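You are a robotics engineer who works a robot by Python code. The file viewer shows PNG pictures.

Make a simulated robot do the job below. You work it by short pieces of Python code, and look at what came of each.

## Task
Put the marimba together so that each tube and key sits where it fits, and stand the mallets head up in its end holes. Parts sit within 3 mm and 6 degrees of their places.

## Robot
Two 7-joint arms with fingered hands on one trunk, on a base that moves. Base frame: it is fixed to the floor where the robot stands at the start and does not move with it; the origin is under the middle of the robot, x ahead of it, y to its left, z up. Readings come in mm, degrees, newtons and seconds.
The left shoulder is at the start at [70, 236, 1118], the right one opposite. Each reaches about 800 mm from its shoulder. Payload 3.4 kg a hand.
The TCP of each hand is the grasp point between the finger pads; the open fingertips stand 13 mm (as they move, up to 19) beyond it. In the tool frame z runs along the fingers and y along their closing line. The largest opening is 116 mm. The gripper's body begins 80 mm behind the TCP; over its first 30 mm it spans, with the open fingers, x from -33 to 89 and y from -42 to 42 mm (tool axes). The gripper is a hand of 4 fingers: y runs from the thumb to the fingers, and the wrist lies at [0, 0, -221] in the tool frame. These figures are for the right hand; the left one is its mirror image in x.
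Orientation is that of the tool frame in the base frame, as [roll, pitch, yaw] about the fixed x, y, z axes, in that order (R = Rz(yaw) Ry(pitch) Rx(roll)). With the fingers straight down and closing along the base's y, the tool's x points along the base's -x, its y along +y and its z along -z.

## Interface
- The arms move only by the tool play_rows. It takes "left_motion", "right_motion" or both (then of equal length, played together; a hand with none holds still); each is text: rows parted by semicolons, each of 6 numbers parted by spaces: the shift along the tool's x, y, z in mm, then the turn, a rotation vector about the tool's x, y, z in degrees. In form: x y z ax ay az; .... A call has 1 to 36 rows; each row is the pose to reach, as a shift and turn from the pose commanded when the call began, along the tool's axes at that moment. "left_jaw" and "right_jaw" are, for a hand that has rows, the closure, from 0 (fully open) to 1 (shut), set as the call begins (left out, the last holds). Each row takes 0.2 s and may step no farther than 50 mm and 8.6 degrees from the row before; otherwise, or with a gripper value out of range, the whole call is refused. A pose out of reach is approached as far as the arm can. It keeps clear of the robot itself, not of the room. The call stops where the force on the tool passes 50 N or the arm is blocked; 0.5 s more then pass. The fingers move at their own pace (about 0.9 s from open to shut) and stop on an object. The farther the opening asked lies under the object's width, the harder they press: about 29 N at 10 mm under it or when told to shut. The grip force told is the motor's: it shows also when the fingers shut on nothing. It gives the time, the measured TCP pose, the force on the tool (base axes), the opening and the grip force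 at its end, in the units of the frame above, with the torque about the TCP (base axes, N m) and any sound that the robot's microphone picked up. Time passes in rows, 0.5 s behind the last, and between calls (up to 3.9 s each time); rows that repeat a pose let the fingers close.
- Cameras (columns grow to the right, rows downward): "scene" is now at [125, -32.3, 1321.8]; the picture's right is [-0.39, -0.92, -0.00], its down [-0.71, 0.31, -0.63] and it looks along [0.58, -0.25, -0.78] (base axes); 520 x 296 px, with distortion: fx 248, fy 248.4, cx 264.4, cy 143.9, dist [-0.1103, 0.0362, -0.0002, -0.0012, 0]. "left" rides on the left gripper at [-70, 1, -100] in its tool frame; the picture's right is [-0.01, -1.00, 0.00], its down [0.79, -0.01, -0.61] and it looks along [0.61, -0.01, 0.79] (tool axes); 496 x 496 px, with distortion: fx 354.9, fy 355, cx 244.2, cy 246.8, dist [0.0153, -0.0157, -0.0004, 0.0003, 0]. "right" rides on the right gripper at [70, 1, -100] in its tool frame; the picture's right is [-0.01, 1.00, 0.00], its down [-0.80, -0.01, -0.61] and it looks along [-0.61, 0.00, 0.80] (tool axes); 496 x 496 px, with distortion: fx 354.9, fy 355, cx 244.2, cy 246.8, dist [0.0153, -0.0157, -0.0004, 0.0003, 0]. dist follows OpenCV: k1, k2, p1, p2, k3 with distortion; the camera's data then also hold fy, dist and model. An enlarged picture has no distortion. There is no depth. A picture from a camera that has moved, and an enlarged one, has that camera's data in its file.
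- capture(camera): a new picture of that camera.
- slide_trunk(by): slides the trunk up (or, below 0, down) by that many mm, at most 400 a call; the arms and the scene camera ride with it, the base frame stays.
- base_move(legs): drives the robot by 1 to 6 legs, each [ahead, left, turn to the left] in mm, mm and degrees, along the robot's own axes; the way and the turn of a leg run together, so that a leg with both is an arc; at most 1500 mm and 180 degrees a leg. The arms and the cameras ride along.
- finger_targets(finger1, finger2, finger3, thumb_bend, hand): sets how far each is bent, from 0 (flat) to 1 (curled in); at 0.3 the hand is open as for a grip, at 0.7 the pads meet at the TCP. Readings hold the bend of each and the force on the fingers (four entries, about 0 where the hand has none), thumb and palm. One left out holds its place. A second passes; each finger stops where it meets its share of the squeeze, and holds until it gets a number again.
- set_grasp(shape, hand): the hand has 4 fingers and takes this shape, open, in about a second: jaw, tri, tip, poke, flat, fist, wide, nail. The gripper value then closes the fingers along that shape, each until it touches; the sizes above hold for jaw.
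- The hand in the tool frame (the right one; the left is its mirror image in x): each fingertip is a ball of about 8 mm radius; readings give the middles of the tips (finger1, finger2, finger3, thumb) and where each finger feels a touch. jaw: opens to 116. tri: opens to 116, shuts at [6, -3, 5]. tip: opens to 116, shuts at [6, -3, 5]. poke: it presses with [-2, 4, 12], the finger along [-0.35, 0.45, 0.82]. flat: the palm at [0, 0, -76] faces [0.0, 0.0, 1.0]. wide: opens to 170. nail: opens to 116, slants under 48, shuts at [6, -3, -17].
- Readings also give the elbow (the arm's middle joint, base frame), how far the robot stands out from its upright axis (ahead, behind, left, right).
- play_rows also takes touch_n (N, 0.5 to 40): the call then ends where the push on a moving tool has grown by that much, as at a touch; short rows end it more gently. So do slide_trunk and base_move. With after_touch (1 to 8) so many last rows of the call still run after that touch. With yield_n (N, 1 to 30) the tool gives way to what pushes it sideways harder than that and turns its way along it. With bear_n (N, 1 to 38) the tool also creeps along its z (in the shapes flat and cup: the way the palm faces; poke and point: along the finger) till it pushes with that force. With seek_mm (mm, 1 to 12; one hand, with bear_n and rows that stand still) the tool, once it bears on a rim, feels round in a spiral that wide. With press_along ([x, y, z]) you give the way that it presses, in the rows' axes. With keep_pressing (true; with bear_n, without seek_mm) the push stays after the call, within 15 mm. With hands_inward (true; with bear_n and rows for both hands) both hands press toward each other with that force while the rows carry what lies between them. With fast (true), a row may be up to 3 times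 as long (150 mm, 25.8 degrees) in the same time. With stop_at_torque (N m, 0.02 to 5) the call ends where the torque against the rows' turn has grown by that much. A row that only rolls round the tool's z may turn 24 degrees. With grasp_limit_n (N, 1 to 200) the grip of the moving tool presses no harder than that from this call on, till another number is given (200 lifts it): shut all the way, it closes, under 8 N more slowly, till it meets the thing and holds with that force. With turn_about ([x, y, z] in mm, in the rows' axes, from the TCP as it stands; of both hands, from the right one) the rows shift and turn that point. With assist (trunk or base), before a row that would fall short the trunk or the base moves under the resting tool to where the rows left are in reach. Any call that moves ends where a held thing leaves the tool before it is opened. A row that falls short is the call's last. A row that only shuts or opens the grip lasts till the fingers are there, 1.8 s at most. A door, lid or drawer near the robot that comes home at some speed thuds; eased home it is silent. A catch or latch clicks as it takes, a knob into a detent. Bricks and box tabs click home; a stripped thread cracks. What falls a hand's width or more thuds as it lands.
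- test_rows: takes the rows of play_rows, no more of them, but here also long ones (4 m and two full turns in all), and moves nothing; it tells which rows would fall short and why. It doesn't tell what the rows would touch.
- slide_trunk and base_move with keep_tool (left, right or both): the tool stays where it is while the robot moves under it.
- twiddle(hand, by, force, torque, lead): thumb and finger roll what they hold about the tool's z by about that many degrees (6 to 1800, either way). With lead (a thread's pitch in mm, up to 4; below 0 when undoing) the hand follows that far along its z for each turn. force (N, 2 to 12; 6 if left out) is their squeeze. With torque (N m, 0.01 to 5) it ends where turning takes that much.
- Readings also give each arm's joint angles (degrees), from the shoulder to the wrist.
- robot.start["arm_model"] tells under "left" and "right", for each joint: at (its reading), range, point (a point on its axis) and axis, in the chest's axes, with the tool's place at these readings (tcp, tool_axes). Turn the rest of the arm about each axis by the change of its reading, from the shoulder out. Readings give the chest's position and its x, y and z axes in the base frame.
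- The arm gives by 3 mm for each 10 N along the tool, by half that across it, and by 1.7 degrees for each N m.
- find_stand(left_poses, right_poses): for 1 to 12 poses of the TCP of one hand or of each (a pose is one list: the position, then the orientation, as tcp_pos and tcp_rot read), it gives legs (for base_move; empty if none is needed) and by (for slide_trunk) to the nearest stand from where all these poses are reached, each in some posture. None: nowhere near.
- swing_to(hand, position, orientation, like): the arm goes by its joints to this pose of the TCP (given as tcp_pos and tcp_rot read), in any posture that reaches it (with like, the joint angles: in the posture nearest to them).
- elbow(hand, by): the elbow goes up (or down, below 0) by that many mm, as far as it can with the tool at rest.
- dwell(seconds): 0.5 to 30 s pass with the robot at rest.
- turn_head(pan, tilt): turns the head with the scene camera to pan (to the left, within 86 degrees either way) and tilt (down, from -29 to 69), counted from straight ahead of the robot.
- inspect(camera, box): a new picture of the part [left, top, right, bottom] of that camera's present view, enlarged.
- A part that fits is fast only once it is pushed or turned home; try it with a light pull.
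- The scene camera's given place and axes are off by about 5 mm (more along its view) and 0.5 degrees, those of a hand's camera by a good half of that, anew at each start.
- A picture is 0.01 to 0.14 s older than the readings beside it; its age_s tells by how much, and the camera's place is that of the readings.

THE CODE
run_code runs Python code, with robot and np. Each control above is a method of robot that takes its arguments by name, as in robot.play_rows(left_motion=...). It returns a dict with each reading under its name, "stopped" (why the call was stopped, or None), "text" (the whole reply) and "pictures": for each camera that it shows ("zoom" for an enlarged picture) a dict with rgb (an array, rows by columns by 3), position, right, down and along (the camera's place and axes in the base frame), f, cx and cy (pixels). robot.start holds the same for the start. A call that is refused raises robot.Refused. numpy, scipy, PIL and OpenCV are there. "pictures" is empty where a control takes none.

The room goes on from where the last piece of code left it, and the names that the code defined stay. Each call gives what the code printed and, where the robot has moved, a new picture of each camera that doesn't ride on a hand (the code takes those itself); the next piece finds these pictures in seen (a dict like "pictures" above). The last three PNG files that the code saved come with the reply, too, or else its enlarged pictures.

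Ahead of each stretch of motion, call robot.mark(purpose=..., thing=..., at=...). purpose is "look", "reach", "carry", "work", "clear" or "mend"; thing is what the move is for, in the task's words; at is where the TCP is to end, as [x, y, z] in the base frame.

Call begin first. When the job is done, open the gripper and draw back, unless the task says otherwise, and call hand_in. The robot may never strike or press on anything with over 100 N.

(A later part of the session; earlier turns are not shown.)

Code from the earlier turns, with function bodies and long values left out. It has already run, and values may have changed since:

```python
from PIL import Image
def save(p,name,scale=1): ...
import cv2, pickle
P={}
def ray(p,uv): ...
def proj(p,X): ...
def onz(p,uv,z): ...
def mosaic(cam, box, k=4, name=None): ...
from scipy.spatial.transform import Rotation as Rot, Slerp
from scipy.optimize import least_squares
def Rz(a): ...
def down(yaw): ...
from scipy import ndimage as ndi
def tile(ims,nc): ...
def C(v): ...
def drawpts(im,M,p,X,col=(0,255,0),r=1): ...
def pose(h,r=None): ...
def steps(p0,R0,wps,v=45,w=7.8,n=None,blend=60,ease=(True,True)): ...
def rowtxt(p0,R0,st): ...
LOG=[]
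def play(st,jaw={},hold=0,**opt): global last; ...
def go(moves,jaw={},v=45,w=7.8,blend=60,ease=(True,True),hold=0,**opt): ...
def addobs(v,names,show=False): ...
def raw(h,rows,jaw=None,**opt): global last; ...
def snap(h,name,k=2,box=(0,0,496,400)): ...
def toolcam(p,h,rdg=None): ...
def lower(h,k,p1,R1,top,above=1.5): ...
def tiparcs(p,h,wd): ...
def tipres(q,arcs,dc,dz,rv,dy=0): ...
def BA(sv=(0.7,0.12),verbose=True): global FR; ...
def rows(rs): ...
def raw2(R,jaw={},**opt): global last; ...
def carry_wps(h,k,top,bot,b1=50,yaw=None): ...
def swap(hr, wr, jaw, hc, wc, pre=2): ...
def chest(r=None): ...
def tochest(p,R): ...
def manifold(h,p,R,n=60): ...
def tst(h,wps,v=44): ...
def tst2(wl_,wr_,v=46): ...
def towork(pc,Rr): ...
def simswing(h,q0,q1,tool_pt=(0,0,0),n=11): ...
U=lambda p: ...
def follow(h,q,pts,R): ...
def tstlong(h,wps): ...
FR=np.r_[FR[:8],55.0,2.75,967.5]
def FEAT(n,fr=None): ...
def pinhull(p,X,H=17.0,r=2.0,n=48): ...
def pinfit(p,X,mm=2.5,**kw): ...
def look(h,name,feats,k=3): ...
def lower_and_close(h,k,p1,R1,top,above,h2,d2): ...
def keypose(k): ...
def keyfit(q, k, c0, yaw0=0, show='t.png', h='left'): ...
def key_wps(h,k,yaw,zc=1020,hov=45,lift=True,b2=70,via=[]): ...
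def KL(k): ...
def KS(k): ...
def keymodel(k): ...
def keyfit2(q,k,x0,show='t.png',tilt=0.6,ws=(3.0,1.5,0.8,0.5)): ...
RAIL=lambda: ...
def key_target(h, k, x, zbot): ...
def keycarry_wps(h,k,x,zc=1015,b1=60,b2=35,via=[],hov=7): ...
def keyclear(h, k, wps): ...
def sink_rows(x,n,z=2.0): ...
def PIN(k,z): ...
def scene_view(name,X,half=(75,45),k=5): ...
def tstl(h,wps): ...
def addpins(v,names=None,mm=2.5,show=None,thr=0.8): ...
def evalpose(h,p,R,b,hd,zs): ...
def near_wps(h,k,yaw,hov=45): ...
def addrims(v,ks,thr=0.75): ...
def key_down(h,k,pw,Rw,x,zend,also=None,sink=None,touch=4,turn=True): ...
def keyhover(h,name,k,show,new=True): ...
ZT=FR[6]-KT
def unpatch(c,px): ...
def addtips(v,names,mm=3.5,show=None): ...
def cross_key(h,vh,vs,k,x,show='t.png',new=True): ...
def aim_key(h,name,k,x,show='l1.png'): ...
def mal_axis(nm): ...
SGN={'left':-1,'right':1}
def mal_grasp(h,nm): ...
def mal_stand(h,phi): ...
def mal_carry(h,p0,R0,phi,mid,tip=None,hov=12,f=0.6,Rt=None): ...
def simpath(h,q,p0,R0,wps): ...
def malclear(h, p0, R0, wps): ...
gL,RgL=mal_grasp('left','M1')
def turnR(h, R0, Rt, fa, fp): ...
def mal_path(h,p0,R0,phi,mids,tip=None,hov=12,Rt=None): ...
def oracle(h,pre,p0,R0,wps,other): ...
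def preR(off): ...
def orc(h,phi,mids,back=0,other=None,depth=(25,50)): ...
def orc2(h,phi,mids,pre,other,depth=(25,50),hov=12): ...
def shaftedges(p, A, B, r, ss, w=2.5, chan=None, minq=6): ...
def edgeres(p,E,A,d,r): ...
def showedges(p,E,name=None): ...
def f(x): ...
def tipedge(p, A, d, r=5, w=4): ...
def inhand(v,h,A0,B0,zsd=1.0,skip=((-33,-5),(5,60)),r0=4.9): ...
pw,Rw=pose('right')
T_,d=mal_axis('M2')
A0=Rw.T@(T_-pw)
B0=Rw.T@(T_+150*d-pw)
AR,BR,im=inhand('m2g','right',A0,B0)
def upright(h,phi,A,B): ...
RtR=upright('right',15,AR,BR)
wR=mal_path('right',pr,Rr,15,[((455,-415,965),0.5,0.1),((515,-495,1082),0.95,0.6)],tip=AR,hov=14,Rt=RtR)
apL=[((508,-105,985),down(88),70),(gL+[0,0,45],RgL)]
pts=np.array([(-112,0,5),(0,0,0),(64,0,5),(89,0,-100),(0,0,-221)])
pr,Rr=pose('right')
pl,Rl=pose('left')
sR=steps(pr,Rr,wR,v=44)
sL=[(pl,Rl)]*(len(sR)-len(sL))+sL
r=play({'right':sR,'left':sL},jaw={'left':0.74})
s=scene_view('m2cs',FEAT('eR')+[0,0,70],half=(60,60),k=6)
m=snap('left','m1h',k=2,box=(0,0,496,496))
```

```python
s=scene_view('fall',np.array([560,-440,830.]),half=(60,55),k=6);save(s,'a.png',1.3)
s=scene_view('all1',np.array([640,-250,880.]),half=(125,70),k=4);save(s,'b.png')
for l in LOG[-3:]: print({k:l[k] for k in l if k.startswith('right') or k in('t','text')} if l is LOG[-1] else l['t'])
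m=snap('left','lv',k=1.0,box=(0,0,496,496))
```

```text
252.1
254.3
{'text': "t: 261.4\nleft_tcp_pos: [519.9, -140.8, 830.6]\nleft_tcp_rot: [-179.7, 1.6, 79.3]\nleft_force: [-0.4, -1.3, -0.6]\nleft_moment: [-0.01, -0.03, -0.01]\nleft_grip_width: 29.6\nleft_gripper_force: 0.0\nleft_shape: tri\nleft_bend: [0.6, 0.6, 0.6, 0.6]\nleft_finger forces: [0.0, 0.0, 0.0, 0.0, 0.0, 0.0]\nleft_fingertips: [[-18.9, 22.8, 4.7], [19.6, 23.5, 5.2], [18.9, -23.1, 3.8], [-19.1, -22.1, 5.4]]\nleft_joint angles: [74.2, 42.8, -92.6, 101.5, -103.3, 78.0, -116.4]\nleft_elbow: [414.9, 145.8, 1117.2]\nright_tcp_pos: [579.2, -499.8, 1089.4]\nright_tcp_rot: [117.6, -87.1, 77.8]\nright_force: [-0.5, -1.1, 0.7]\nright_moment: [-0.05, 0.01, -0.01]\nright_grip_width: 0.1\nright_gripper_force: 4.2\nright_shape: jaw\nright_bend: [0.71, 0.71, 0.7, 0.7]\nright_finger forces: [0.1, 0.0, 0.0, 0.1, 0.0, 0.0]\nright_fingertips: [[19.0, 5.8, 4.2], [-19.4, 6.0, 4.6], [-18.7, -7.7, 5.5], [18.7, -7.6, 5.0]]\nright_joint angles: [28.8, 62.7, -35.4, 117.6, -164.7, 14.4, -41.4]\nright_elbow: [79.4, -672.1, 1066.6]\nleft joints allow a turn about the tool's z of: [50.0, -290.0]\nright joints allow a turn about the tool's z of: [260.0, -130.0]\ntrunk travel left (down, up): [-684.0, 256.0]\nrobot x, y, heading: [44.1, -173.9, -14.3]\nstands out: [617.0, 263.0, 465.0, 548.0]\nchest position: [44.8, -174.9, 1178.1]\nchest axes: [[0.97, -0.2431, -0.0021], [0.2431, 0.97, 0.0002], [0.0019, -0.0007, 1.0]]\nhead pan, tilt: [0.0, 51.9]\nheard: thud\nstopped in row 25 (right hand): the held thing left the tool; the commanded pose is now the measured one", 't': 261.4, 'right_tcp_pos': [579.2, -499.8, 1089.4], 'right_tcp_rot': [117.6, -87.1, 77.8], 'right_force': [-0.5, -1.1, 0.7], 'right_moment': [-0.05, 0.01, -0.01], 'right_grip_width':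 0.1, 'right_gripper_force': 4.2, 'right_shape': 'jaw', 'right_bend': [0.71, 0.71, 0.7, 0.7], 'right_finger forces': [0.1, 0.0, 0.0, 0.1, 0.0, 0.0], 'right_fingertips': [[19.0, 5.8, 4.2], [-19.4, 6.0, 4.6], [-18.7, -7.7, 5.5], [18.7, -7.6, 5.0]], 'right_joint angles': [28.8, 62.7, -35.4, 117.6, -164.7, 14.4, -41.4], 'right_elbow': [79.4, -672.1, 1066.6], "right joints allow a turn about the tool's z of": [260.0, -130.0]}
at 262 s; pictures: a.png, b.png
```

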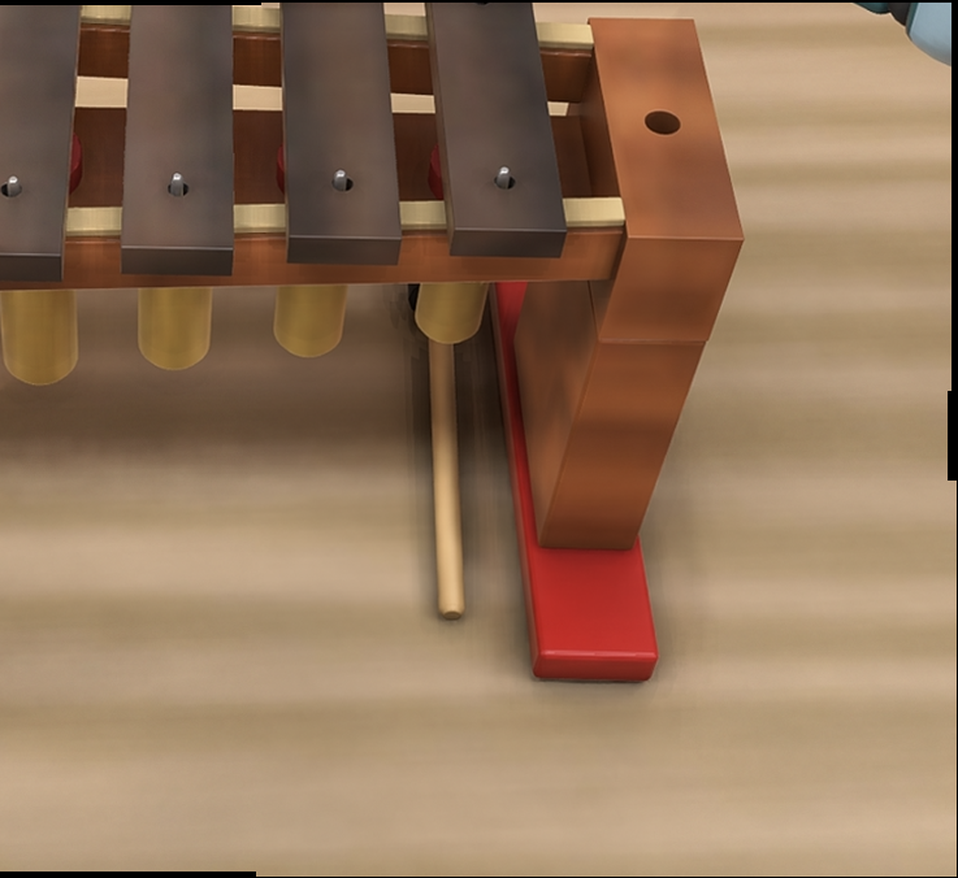

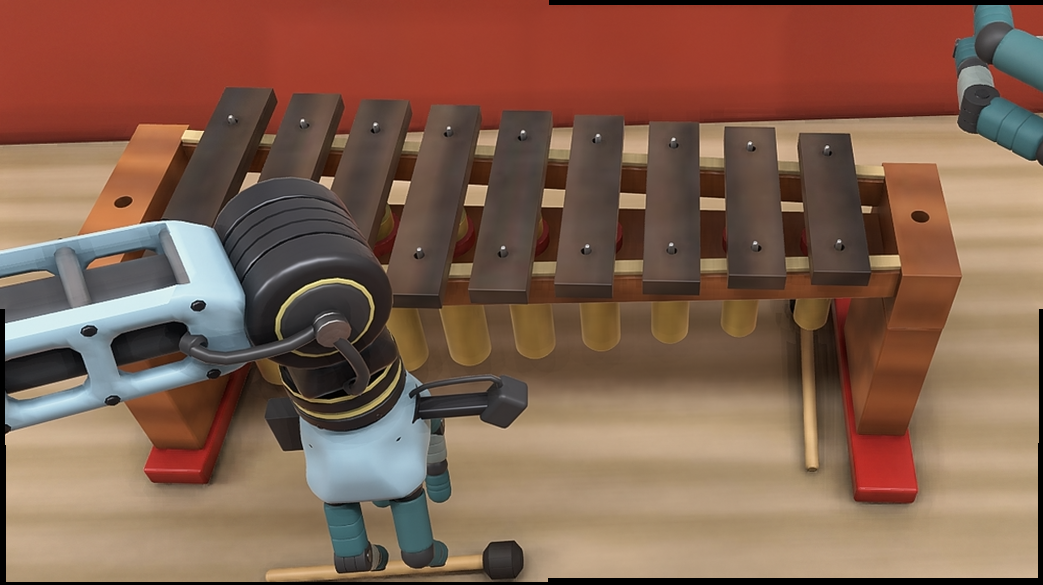

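```python
addobs('all1',['eL','eR']);addtips('all1',[f'q{k}' for k in range(4,10)]+[f'p{k}' for k in range(1,10)])
addobs('fall',['eR']);addtips('fall',[f'q{k}' for k in range(6,10)])
addobs('m2c',['eR']);addtips('m2c',['p6','p7','p9']);BA()
p=C('fall')
def loc(X): return (np.array(X,float)-np.r_[FR[:2],0])@Rz(FR[3])
def wld(L): return np.r_[FR[:2],0]+Rz(FR[3])@np.array(L,float)
k=1/1.3
for nm,uv,z in [('tip',(451,612),ZT+5),('shaft',(441,345),ZT+11),('headleft',(408,300),ZT+13),('foot FL bot',(534,679),ZT),('foot FR bot',(652,679),ZT),('foot inner far',(497,340),ZT),
   ('block NL',(626,238),949),('block NR',(743,239),949),('block FL',(589,19),949),('block FR',(694,20),949),('key9 NL',(453,229),962),('key9 NR',(565,231),962),('key8 NL',(288,235),962),('key7 NL',(125,245),962)]:
    print(nm,loc(onz(p,np.array(uv)*k,z)))
def onx(p,uv,x):
    c,v=ray(p,uv);c=loc(c);v=v@Rz(FR[3]);return c+v*(x-c[0])/v[0]
xb=loc(onz(p,np.array((626,238))*k,949))[0];xf=loc(onz(p,np.array((534,679))*k,ZT))[0]
for nm,uv,x in [('block low L',(600,342),xb),('block low R',(709,341),xb),('foot top',(538,655),xf),('rail top',(600,226),-47),('rail bot',(600,280),-47)]: print(nm,onx(p,np.array(uv)*k,x))
for z in (ZT+12,ZT+16): print('leg',loc(onz(p,np.array((539,546))*k,z)),loc(onz(p,np.array((632,547))*k,z)))
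print(loc(pose('left')[0]),loc(pose('right')[0]),loc([44,-174,0]),loc(p['position']))
print([loc(onz(C('all1'),uv,ZT)) for uv in [(145,483),(205,483)]])
```

```text
all1 eL d [-0.  0.  0.] r 5.65 q 0.90 
all1 eR d [ 0. -0.  0.] r 5.67 q 0.92 
all1 q4[-0.   0.3] q5[-0.   0.2] q6[-0.   0.4] q7[-0.1  0.3] q8[-0.2  0.3] q9[-0.   0.3] p1[-0.2  0.3] p2[-0.1  0.3] p3[-0.   0.5] p4[0.  0.2] p5[-0.   0.2] p6[0.1 0.3] p7[-0.2  0.4] p8[-0.1  0.3] p9[-0.1  0.3]
fall eR d [-0.2 -0.1  0. ] r 5.66 q 1.00 
fall q7[0.  0.4] q8[-0.   0.3] q9[-0.1  0.4]
m2c eR d [-2.9  0.7  0. ] r 5.67 q 1.00 
m2c
cams {'scene': array([-0.57, -0.38, -1.79,  0.15, -0.2 ,  0.59]), 'left': array([-1.37, -0.69, -6.72,  0.01,  0.13, -0.03]), 'right': array([-3.51,  0.52,  0.67, -0.19,  0.22,  0.1 ])}
frame [ 659.64 -248.87  920.79  -16.57   50.02  948.95  772.62  258.13   55.02    2.75  968.1 ]
stand {0: array([ 0.49, -0.28, -0.  ]), 1: array([0., 0., 0.]), 2: array([-0.1 , -0.44, -0.01]), 3: array([ 0.41, -0.47,  0.  ])}
tip [ -72.2 -208.1  766.6]
shaft [  57.1 -212.4  772.6]
headleft [  80.3 -199.8  774.6]
foot FL bot [ -97.7 -237.7  761.6]
foot FR bot [ -96.3 -281.4  761.6]
foot inner far [  70.3 -238.4  761.6]
block NL [ -53.  -239.8  949. ]
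block NR [ -52.5 -275.9  949. ]
block FL [  51.7 -240.5  949. ]
block FR [  52.1 -276.3  949. ]
key9 NL [ -63.6 -184.   962. ]
key9 NR [ -63.5 -217.7  962. ]
key8 NL [ -67.5 -134.2  962. ]
key7 NL [-73.1 -85.1 962. ]
block low L [ -53.  -241.1  900.4]
block low R [ -53.  -276.3  902. ]
foot top [ -97.7 -236.4  778.3]
rail top [ -47.  -232.8  948. ]
rail bot [ -47.  -237.4  923.6]
leg [ -45.5 -242.7  773.6] [ -44.8 -278.2  773.6]
leg [ -48.3 -241.8  777.6] [ -47.7 -277.1  777.6]
[-164.7   63.7  830.6] [  -5.6 -263.4 1089.4] [-611.4 -103.8    0. ] [-481.3  -99.3 1381.3]
[array([-98.2, 285.1, 761.6]), array([-96.8, 240.4, 761.6])]
at 262 s; pictures: none, as the robot has not moved
```

```python
a=mosaic('right',[170,130,330,290],6,'rf');save(a,'a.png')
s=scene_view('rfs',pose('right')[0],half=(28,28),k=6);save(s,'b.png',2.5)
s=scene_view('lfs',pose('left')[0],half=(28,28),k=6);save(s,'c.png',2.5)
```

```text
at 262 s; pictures: a.png, b.png, c.png
```

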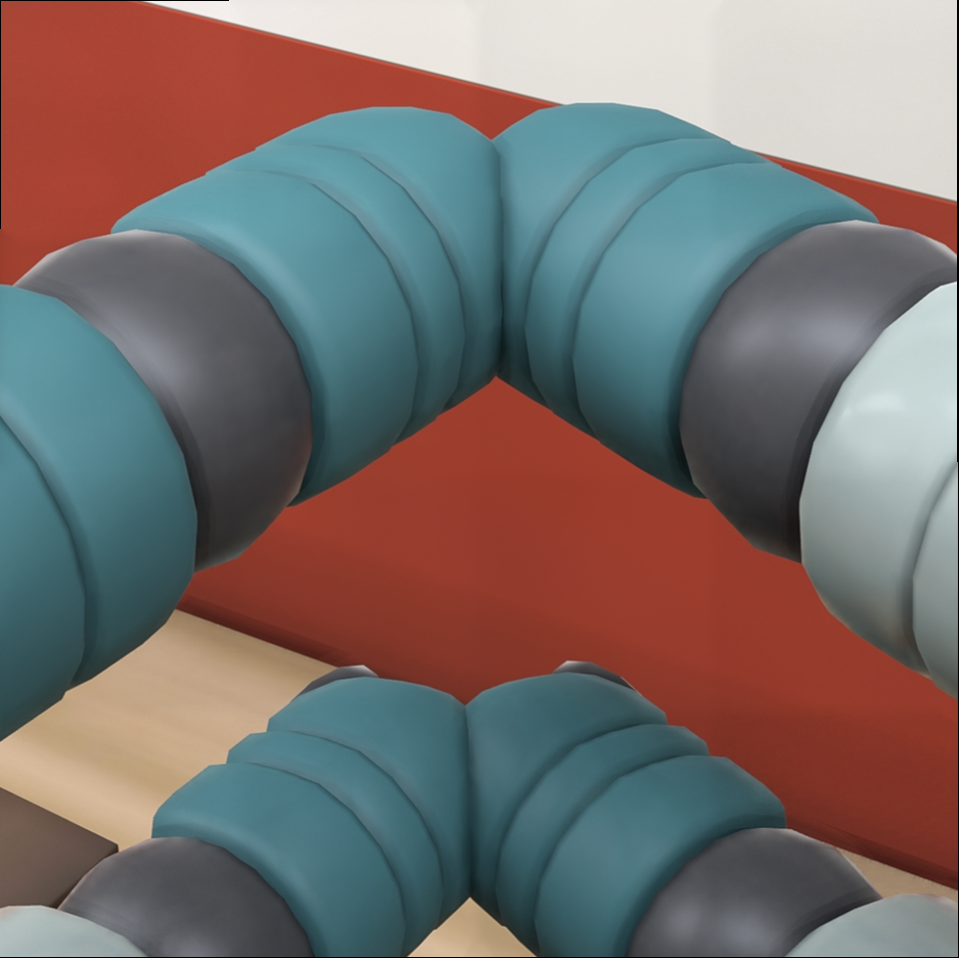

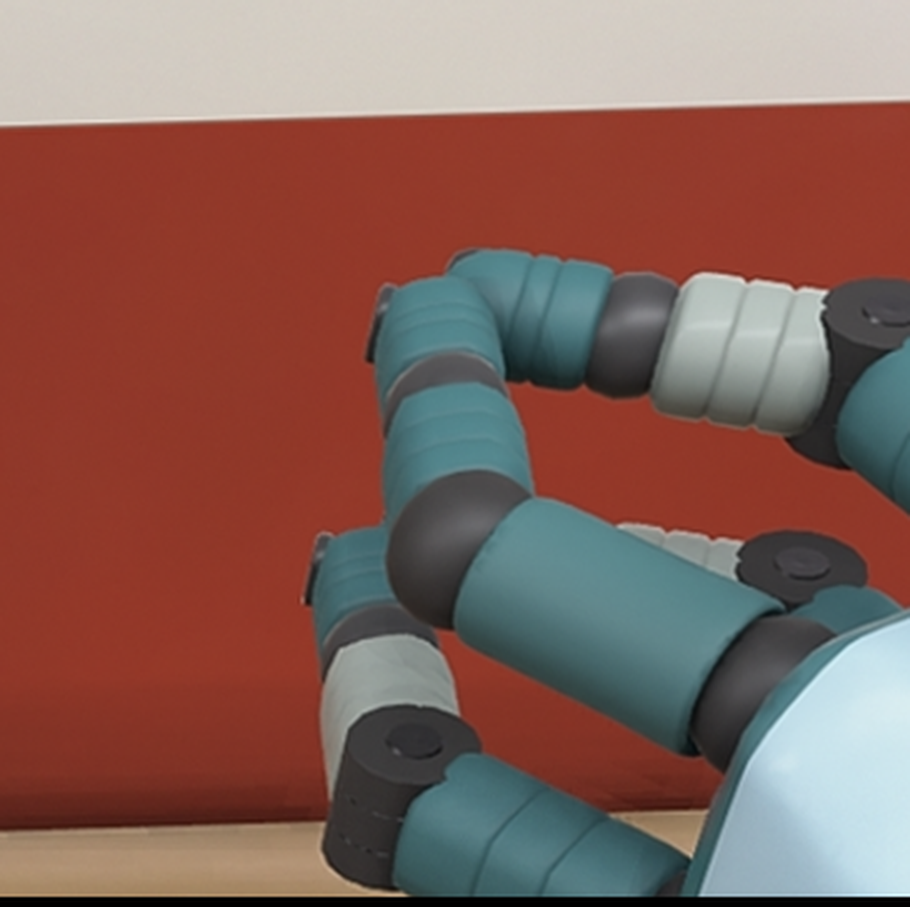

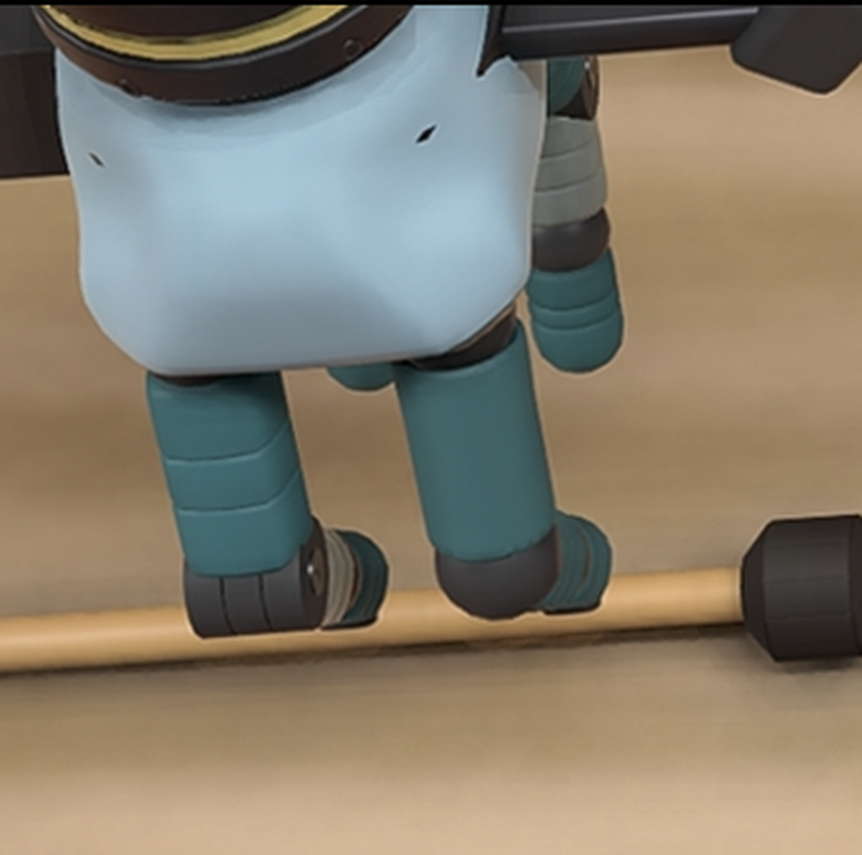

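```python
pl,Rl=pose('left');q=toolcam(P['m1h'],'left');T_,d=mal_axis('M1')
A=Rl.T@(T_-pl);B=Rl.T@(T_+150*d-pl)
E=shaftedges(q,A,B,5,np.arange(6,142,4),w=3,chan=(1,0,-1),minq=2)
s=least_squares(f,[A[1],A[2],B[1],B[2],5],loss='soft_l1');print(A,B,s.x,np.median(abs(s.fun)))
AL=np.array([A[0],*s.x[:2]]);BL=np.array([B[0],*s.x[2:4]])
print('world',pl+Rl@AL,pl+Rl@BL,T_,T_+150*d)
robot.mark(purpose='reach',thing='mallet',at=[float(gL[0]),float(gL[1]),758.])
r=robot.set_grasp(shape='nail',hand='left');last=r
print(r['left_fingertips'],r['left_bend'],r['left_grip_width'])
pl,Rl=pose('left')
r=go({'left':[(gL+[0,0,15],RgL)]},jaw={'left':1-22/116},v=15)
print(r['left_fingertips'],r['left_bend'],r['left_grip_width'])
m=snap('left','m1n',k=2,box=(0,0,496,496));save(m,'a.png')
s=scene_view('lfs',pose('left')[0],half=(35,30),k=6);save(s,'b.png',2)
```

```text
[110.8   2.2  60.9] [-39.2   0.2  57.7] [ 2.  61.3 -1.  57.3  4.8] 0.15892938649969324
world [541.8 -34.  766.3] [ 511.1 -180.6  774.4] [542.  -34.  766.6] [ 512.2 -180.9  774. ]
[[-18.1, 63.3, 5.9], [19.4, 63.3, 5.9], [19.0, -62.9, 5.5], [-19.1, -64.1, 5.1]] [0.32, 0.32, 0.32, 0.3] 114.7
left t=265.4 n=5 pos [ 519.1 -143.2  790.7] rot [180.0, 1.6, 78.8] err [-0.7  0.3 -1. ] 0.4deg F [0.1, 0.0, 0.3] w 21.7 gf 0.0 stop None
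  >> ["left joints allow a turn about the tool's z of: [50.0, -320.0]"]
[[-18.4, 18.1, -17.4], [19.1, 18.5, -16.6], [19.3, -19.6, -16.9], [-18.9, -19.3, -17.2]] [0.67, 0.67, 0.67, 0.48] 21.7
at 265 s; pictures: scene, a.png, b.png
```

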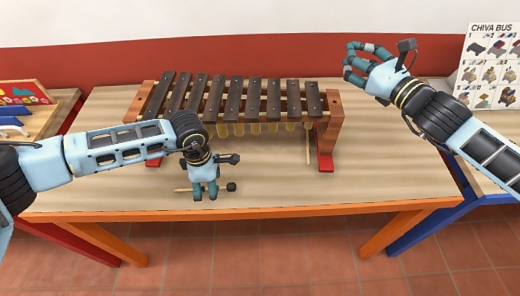

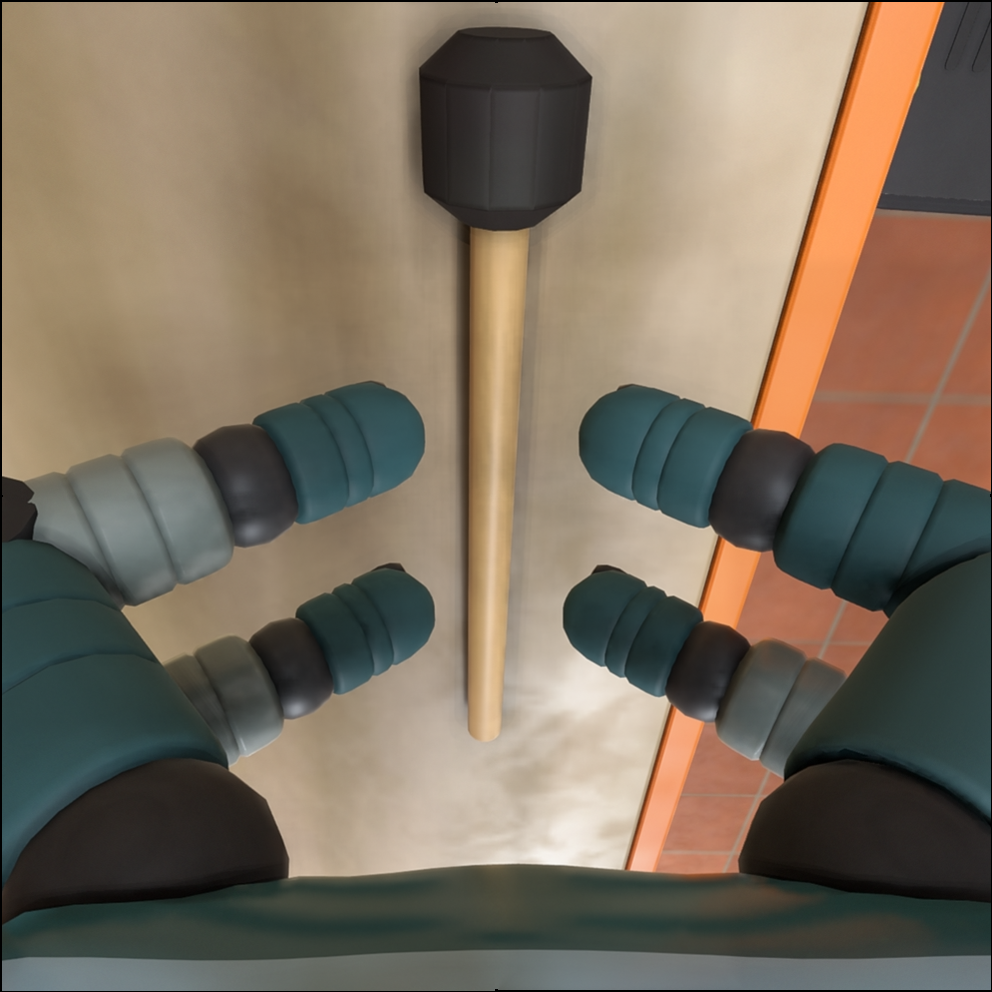

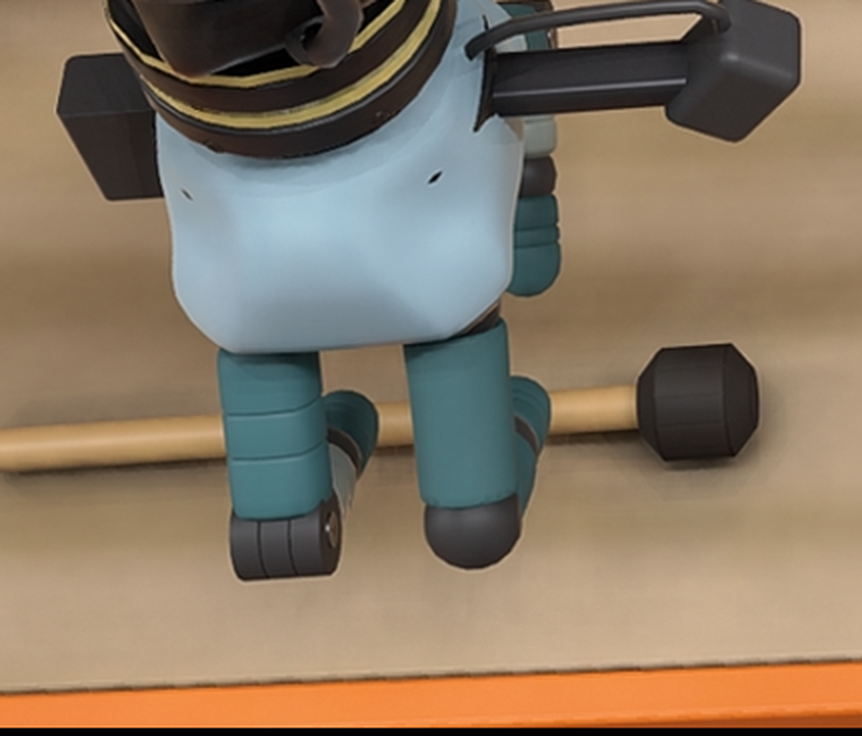

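```python
addobs_=None
pl,Rl=pose('left');q=toolcam(P['m1n'],'left');T_,d=mal_axis('M1')
A=Rl.T@(T_-pl);B=Rl.T@(T_+150*d-pl)
E=shaftedges(q,A,B,5,np.arange(6,142,3),w=3,chan=(1,0,-1),minq=2)
s=least_squares(f,[A[1],A[2],B[1],B[2],5],loss='soft_l1');print(A,B,s.x,np.median(abs(s.fun)))
AL=np.array([A[0],*s.x[:2]]);BL=np.array([B[0],*s.x[2:4]])
# fingertip balls as seen by the hand camera and the side view, against the readings
im=q['rgb'].copy();M=np.eye(2,3)
def sph(p,c,r,n=40):
    v=c-p['position'];v/=np.linalg.norm(v);a=np.cross(v,[0,1,0.1]);a/=np.linalg.norm(a);b=np.cross(v,a);t=np.linspace(0,2*np.pi,n,endpoint=False)
    return c+r*(np.cos(t)[:,None]*a+np.sin(t)[:,None]*b)
for c in [(-19,18.8,-17),(19,18.8,-17),(19,-18.9,-17),(-19,-18.9,-17)]: drawpts(im,M,q,sph(q,np.array(c,float),8))
def headpts(p,A,d):
    a=np.cross(d,[0,1,0.]);a/=np.linalg.norm(a);b=np.cross(d,a);t=np.linspace(0,2*np.pi,24,endpoint=False)
    return np.vstack([A+s_*d+r_*(np.cos(t)[:,None]*a+np.sin(t)[:,None]*b) for s_,r_ in((0,4),(150,6.5),(155.2,13),(170.8,13),(176,6.5))])
drawpts(im,M,q,headpts(q,AL,(BL-AL)/np.linalg.norm(BL-AL)),(255,0,0))
Image.fromarray(im).save('a.png')
p=C('lfs');im=p['rgb'].copy()
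drawpts(im,M,p,pl+headpts(q,AL,(BL-AL)/np.linalg.norm(BL-AL))@Rl.T,(255,0,0))
for c in [(-19,18.8,-17),(19,18.8,-17),(19,-18.9,-17),(-19,-18.9,-17)]: drawpts(im,M,p,sph(p,pl+Rl@np.array(c,float),8,20))
Image.fromarray(im).resize((im.shape[1]*2,im.shape[0]*2),Image.LANCZOS).save('b.png')
```

```text
[112.2   1.2  20.9] [-37.8   0.6  17.8] [ 1.8 21.2  0.2 17.5  4.9] 0.16302575043923184
at 265 s; pictures: a.png, b.png
```

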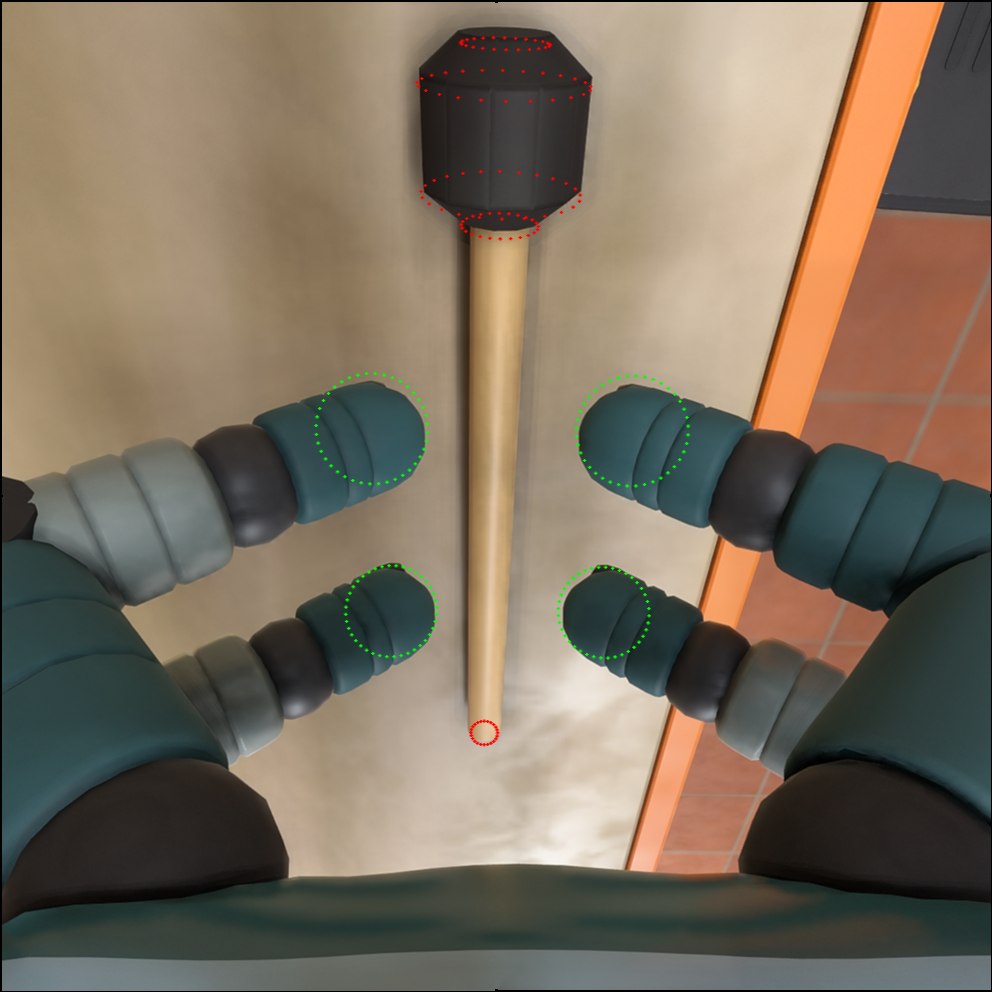

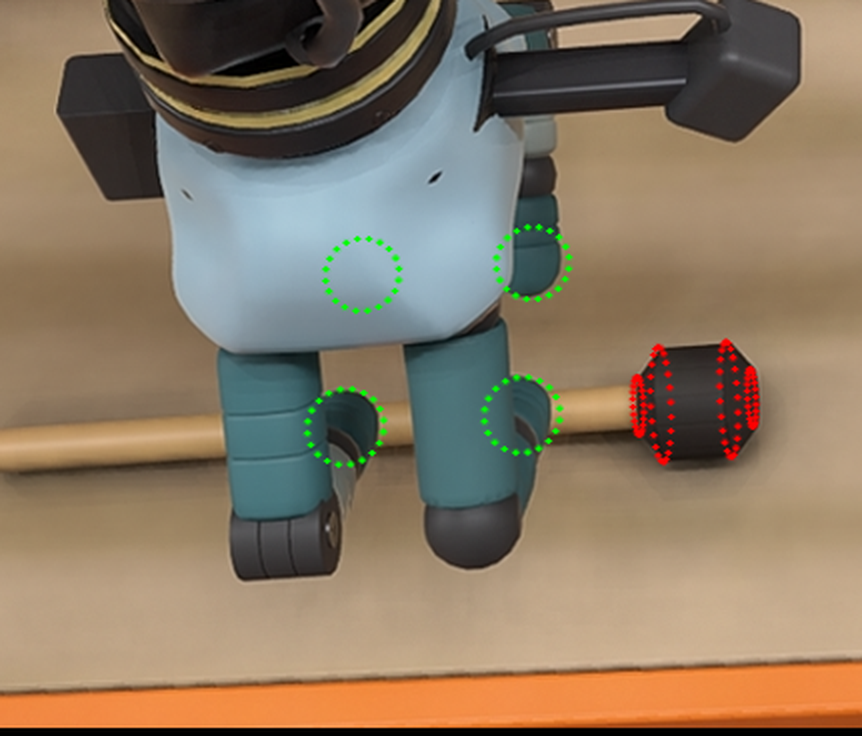

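```python
tg=np.array([0,0.6,35.0,0,-1.3,0.5])
r=raw('left',[tg*f_ for f_ in (0.14,0.28,0.42,0.56,0.7,0.83,0.94,1.0)],touch_n=2.5)
print(r['left_fingertips'],r.get('left_touch'))
m=snap('left','m1p',k=2,box=(0,0,496,496));save(m,'a.png')
pl,Rl=pose('left');print(Rl.T@(T_-pl),Rl.T@(T_+150*d-pl))
if r['stopped'] is None:
    r=raw('left',[(0,0,0)]*2,jaw=1.0,grasp_limit_n=3)
    print(r['left_fingertips'],r.get('left_touch'))
    m=snap('left','m1g',k=2,box=(0,0,496,496));save(m,'b.png')
    s=scene_view('m1gs',pose('left')[0]+[0,0,20],half=(42,24),k=6);save(s,'c.png',2)
```

```text
left t=267.4 pos [521.1, -142.4, 754.3] rot [179.8, 3.1, 78.3] F [1.0, 0.0, 0.5] w 21.7 gf 0.0 ff [0.1, 0.0, 0.0, 0.0, 0.1, 0.0] stop None
[[-18.4, 18.1, -17.4], [19.1, 18.5, -16.6], [19.3, -19.6, -16.9], [-18.9, -19.3, -17.2]] None
[109.5  -1.5 -18.3] [-40.5  -0.8 -17.5]
left t=268.7 pos [520.0, -141.5, 755.7] rot [179.8, 3.2, 78.3] F [0.2, 0.6, -0.2] w 6.5 gf 3.4 ff [2.6, 2.2, 2.2, 0.0, 2.6, 0.0] stop None
[[-19.5, 11.1, -17.7], [19.2, 11.2, -16.8], [18.2, -12.4, -16.8], [-19.5, -11.1, -18.3]] [[-19.5, 5.1, -16.0], [19.3, 4.2, -17.1], [18.2, -5.3, -15.8], [-19.5, -5.3, -16.3]]
at 269 s; pictures: scene, a.png, b.png, c.png
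```

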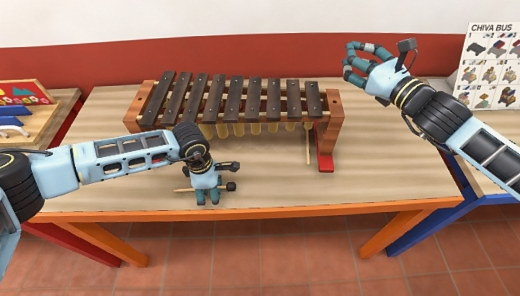

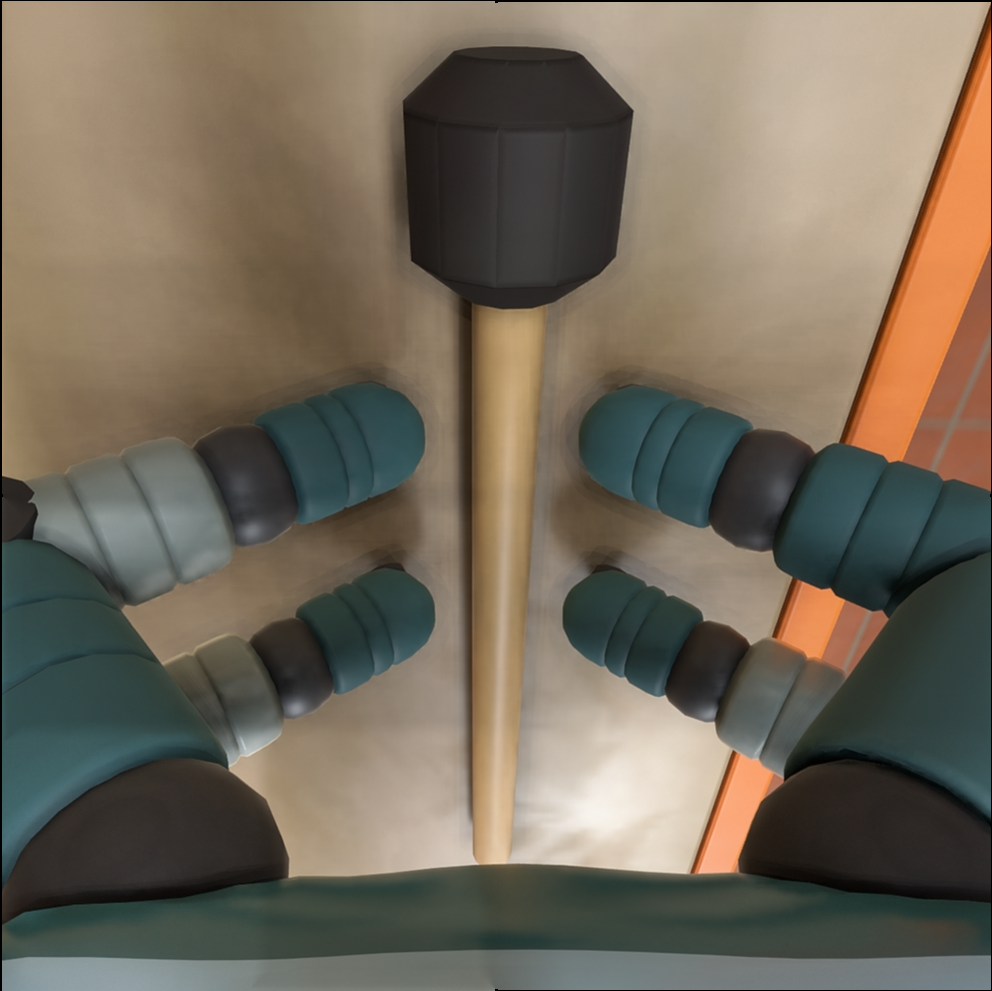

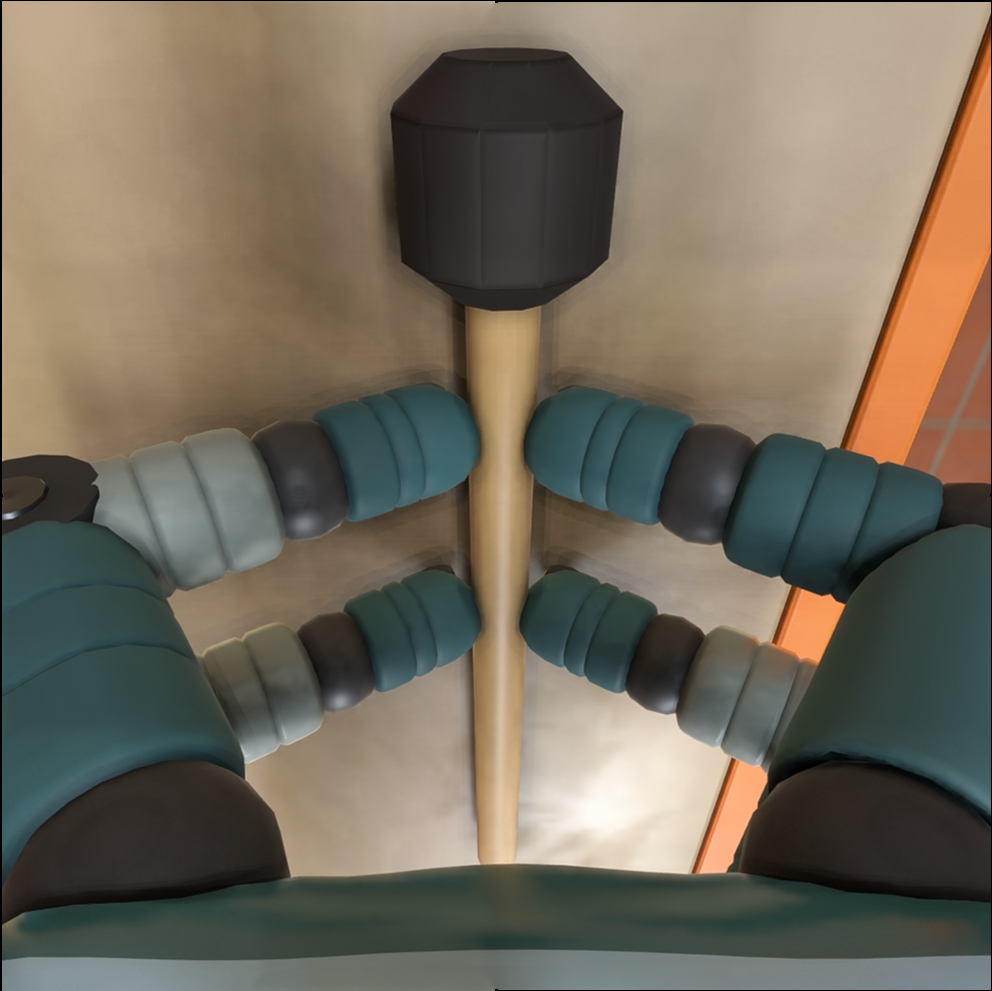

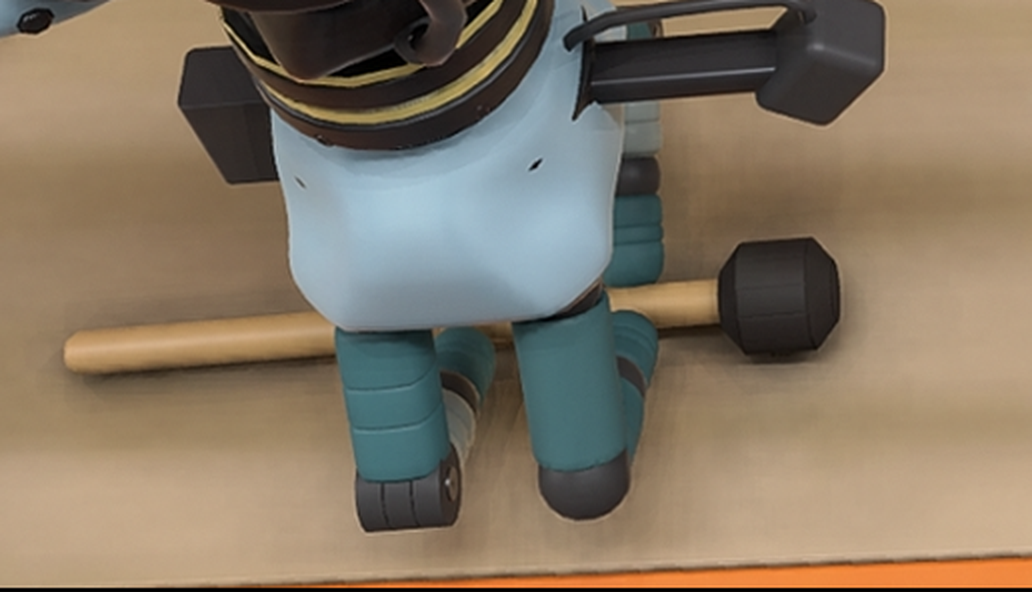

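```python
robot.mark(purpose='carry',thing='mallet',at=[float(x) for x in FEAT('eL')+[8,-14,126]])
def both(h,nm,X=None,half=(42,24)):
    m=snap(h,nm,k=3,box=(166,0,330,450));s=scene_view(nm+'s',pose(h)[0]+[0,0,20] if X is None else X,half=half,k=6)
    print(nm,last['t'],last[h+'_tcp_pos'],last[h+'_fingertips'],last.get(h+'_touch'),last[h+'_finger forces'][:5],last[h+'_grip_width'])
r=raw('left',[(0,0,-6)])
both('left','t0')
r=robot.dwell(seconds=4);last=r
both('left','t1')
Image.fromarray(tile([P['t0']['rgb'],P['t1']['rgb'],np.clip(128+2*(P['t1']['rgb'].astype(int)-P['t0']['rgb']),0,255).astype(np.uint8)],3)).save('a.png')
Image.fromarray(tile([cv2.resize(P[v]['rgb'],None,fx=2,fy=2,interpolation=cv2.INTER_CUBIC) for v in('t0s','t1s')],1)).save('b.png')
```

```text
left t=269.4 pos [521.4, -142.2, 761.2] rot [179.8, 3.2, 78.2] F [-0.1, 0.9, -0.7] w 6.6 gf 3.2 ff [2.3, 2.2, 2.3, 0.1, 2.2, 0.1] stop None
t0 269.4 [521.4, -142.2, 761.2] [[-19.5, 11.1, -17.7], [19.3, 11.3, -18.0], [18.2, -12.4, -16.8], [-19.5, -11.1, -18.3]] [[-19.2, 5.6, -16.0], [18.8, 3.8, -17.2], [18.7, -4.9, -16.1], [-17.8, -5.0, -16.4]] [2.3, 2.2, 2.3, 0.1, 2.2] 6.6
t1 273.4 [521.4, -142.5, 761.7] [[-18.9, 7.6, -19.1], [18.8, 8.0, -18.5], [18.5, -9.1, -19.1], [-18.8, -8.2, -17.5]] [[-22.9, 4.9, -10.6], None, None, [-15.1, -3.5, -10.8]] [1.0, 0.1, 0.0, 0.1, 1.1] 3.2
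Traceback (most recent call last):
  File "code131", line 9, in <module>
    Image.fromarray(tile([P['t0']['rgb'],P['t1']['rgb'],np.clip(128+2*(P['t1']['rgb'].astype(int)-P['t0']['rgb']),0,255).astype(np.uint8)],3)).save('a.png')
                                                                       ~~~~~~~~~~~~~~~~~~~~~~~~~~^~~~~~~~~~~~~~~
ValueError: operands could not be broadcast together with shapes (1345,491,3) (1344,491,3)
at 273 s; pictures: scene, 1461_zoom.png, 1462_zoom.png, 1465_zoom.png
```

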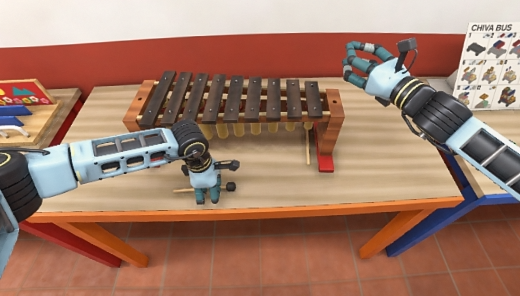

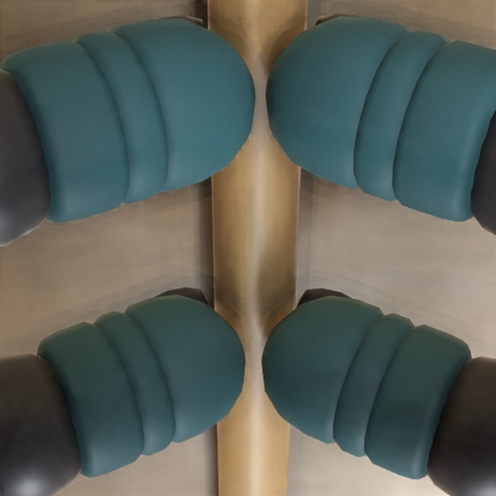

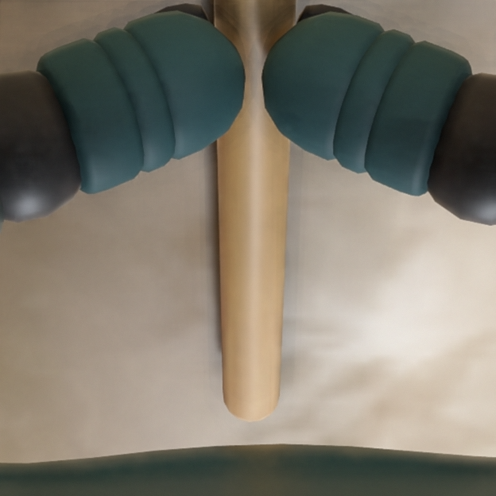

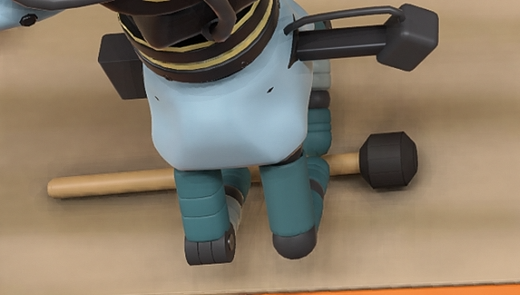

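```python
m=snap('left','t2',k=3,box=(166,0,330,450))
def cut(v): return P[v]['rgb'][:1340,:488]
Image.fromarray(tile([cut('t0'),cut('t1'),cut('t2')],3)).save('a.png')
Image.fromarray(tile([cv2.resize(P[v]['rgb'],None,fx=2,fy=2,interpolation=cv2.INTER_CUBIC) for v in('m1gs','t0s','t1s')],1)).save('b.png')
print(last['text'][:700])
```

```text
t: 273.4
left_tcp_pos: [521.4, -142.5, 761.7]
left_tcp_rot: [179.7, 3.1, 78.4]
left_force: [-0.1, -0.1, 1.1]
left_mean force: [-0.13, -0.05, -0.15]
left_moment: [0.01, 0.01, 0.0]
left_grip_width: 3.2
left_gripper_force: 0.0
left_shape: nail
left_bend: [0.75, 0.75, 0.75, 0.51]
left_finger forces: [1.0, 0.1, 0.0, 0.1, 1.1, 0.1]
left_fingertips: [[-18.9, 7.6, -19.1], [18.8, 8.0, -18.5], [18.5, -9.1, -19.1], [-18.8, -8.2, -17.5]]
left_touch: [[-22.9, 4.9, -10.6], -, -, [-15.1, -3.5, -10.8]]
left_joint angles: [67.4, 40.0, -95.6, 94.6, -108.4, 69.0, -119.4]
left_elbow: [405.8, 134.9, 1086.9]
right_tcp_pos: [580.3, -500.8, 1089.4]
right_tcp_rot: [118.6, -87.0, 76.9]
right_force: [-0.4, -0.4, 0.0]
at 273 s; pictures: a.png, b.png
```

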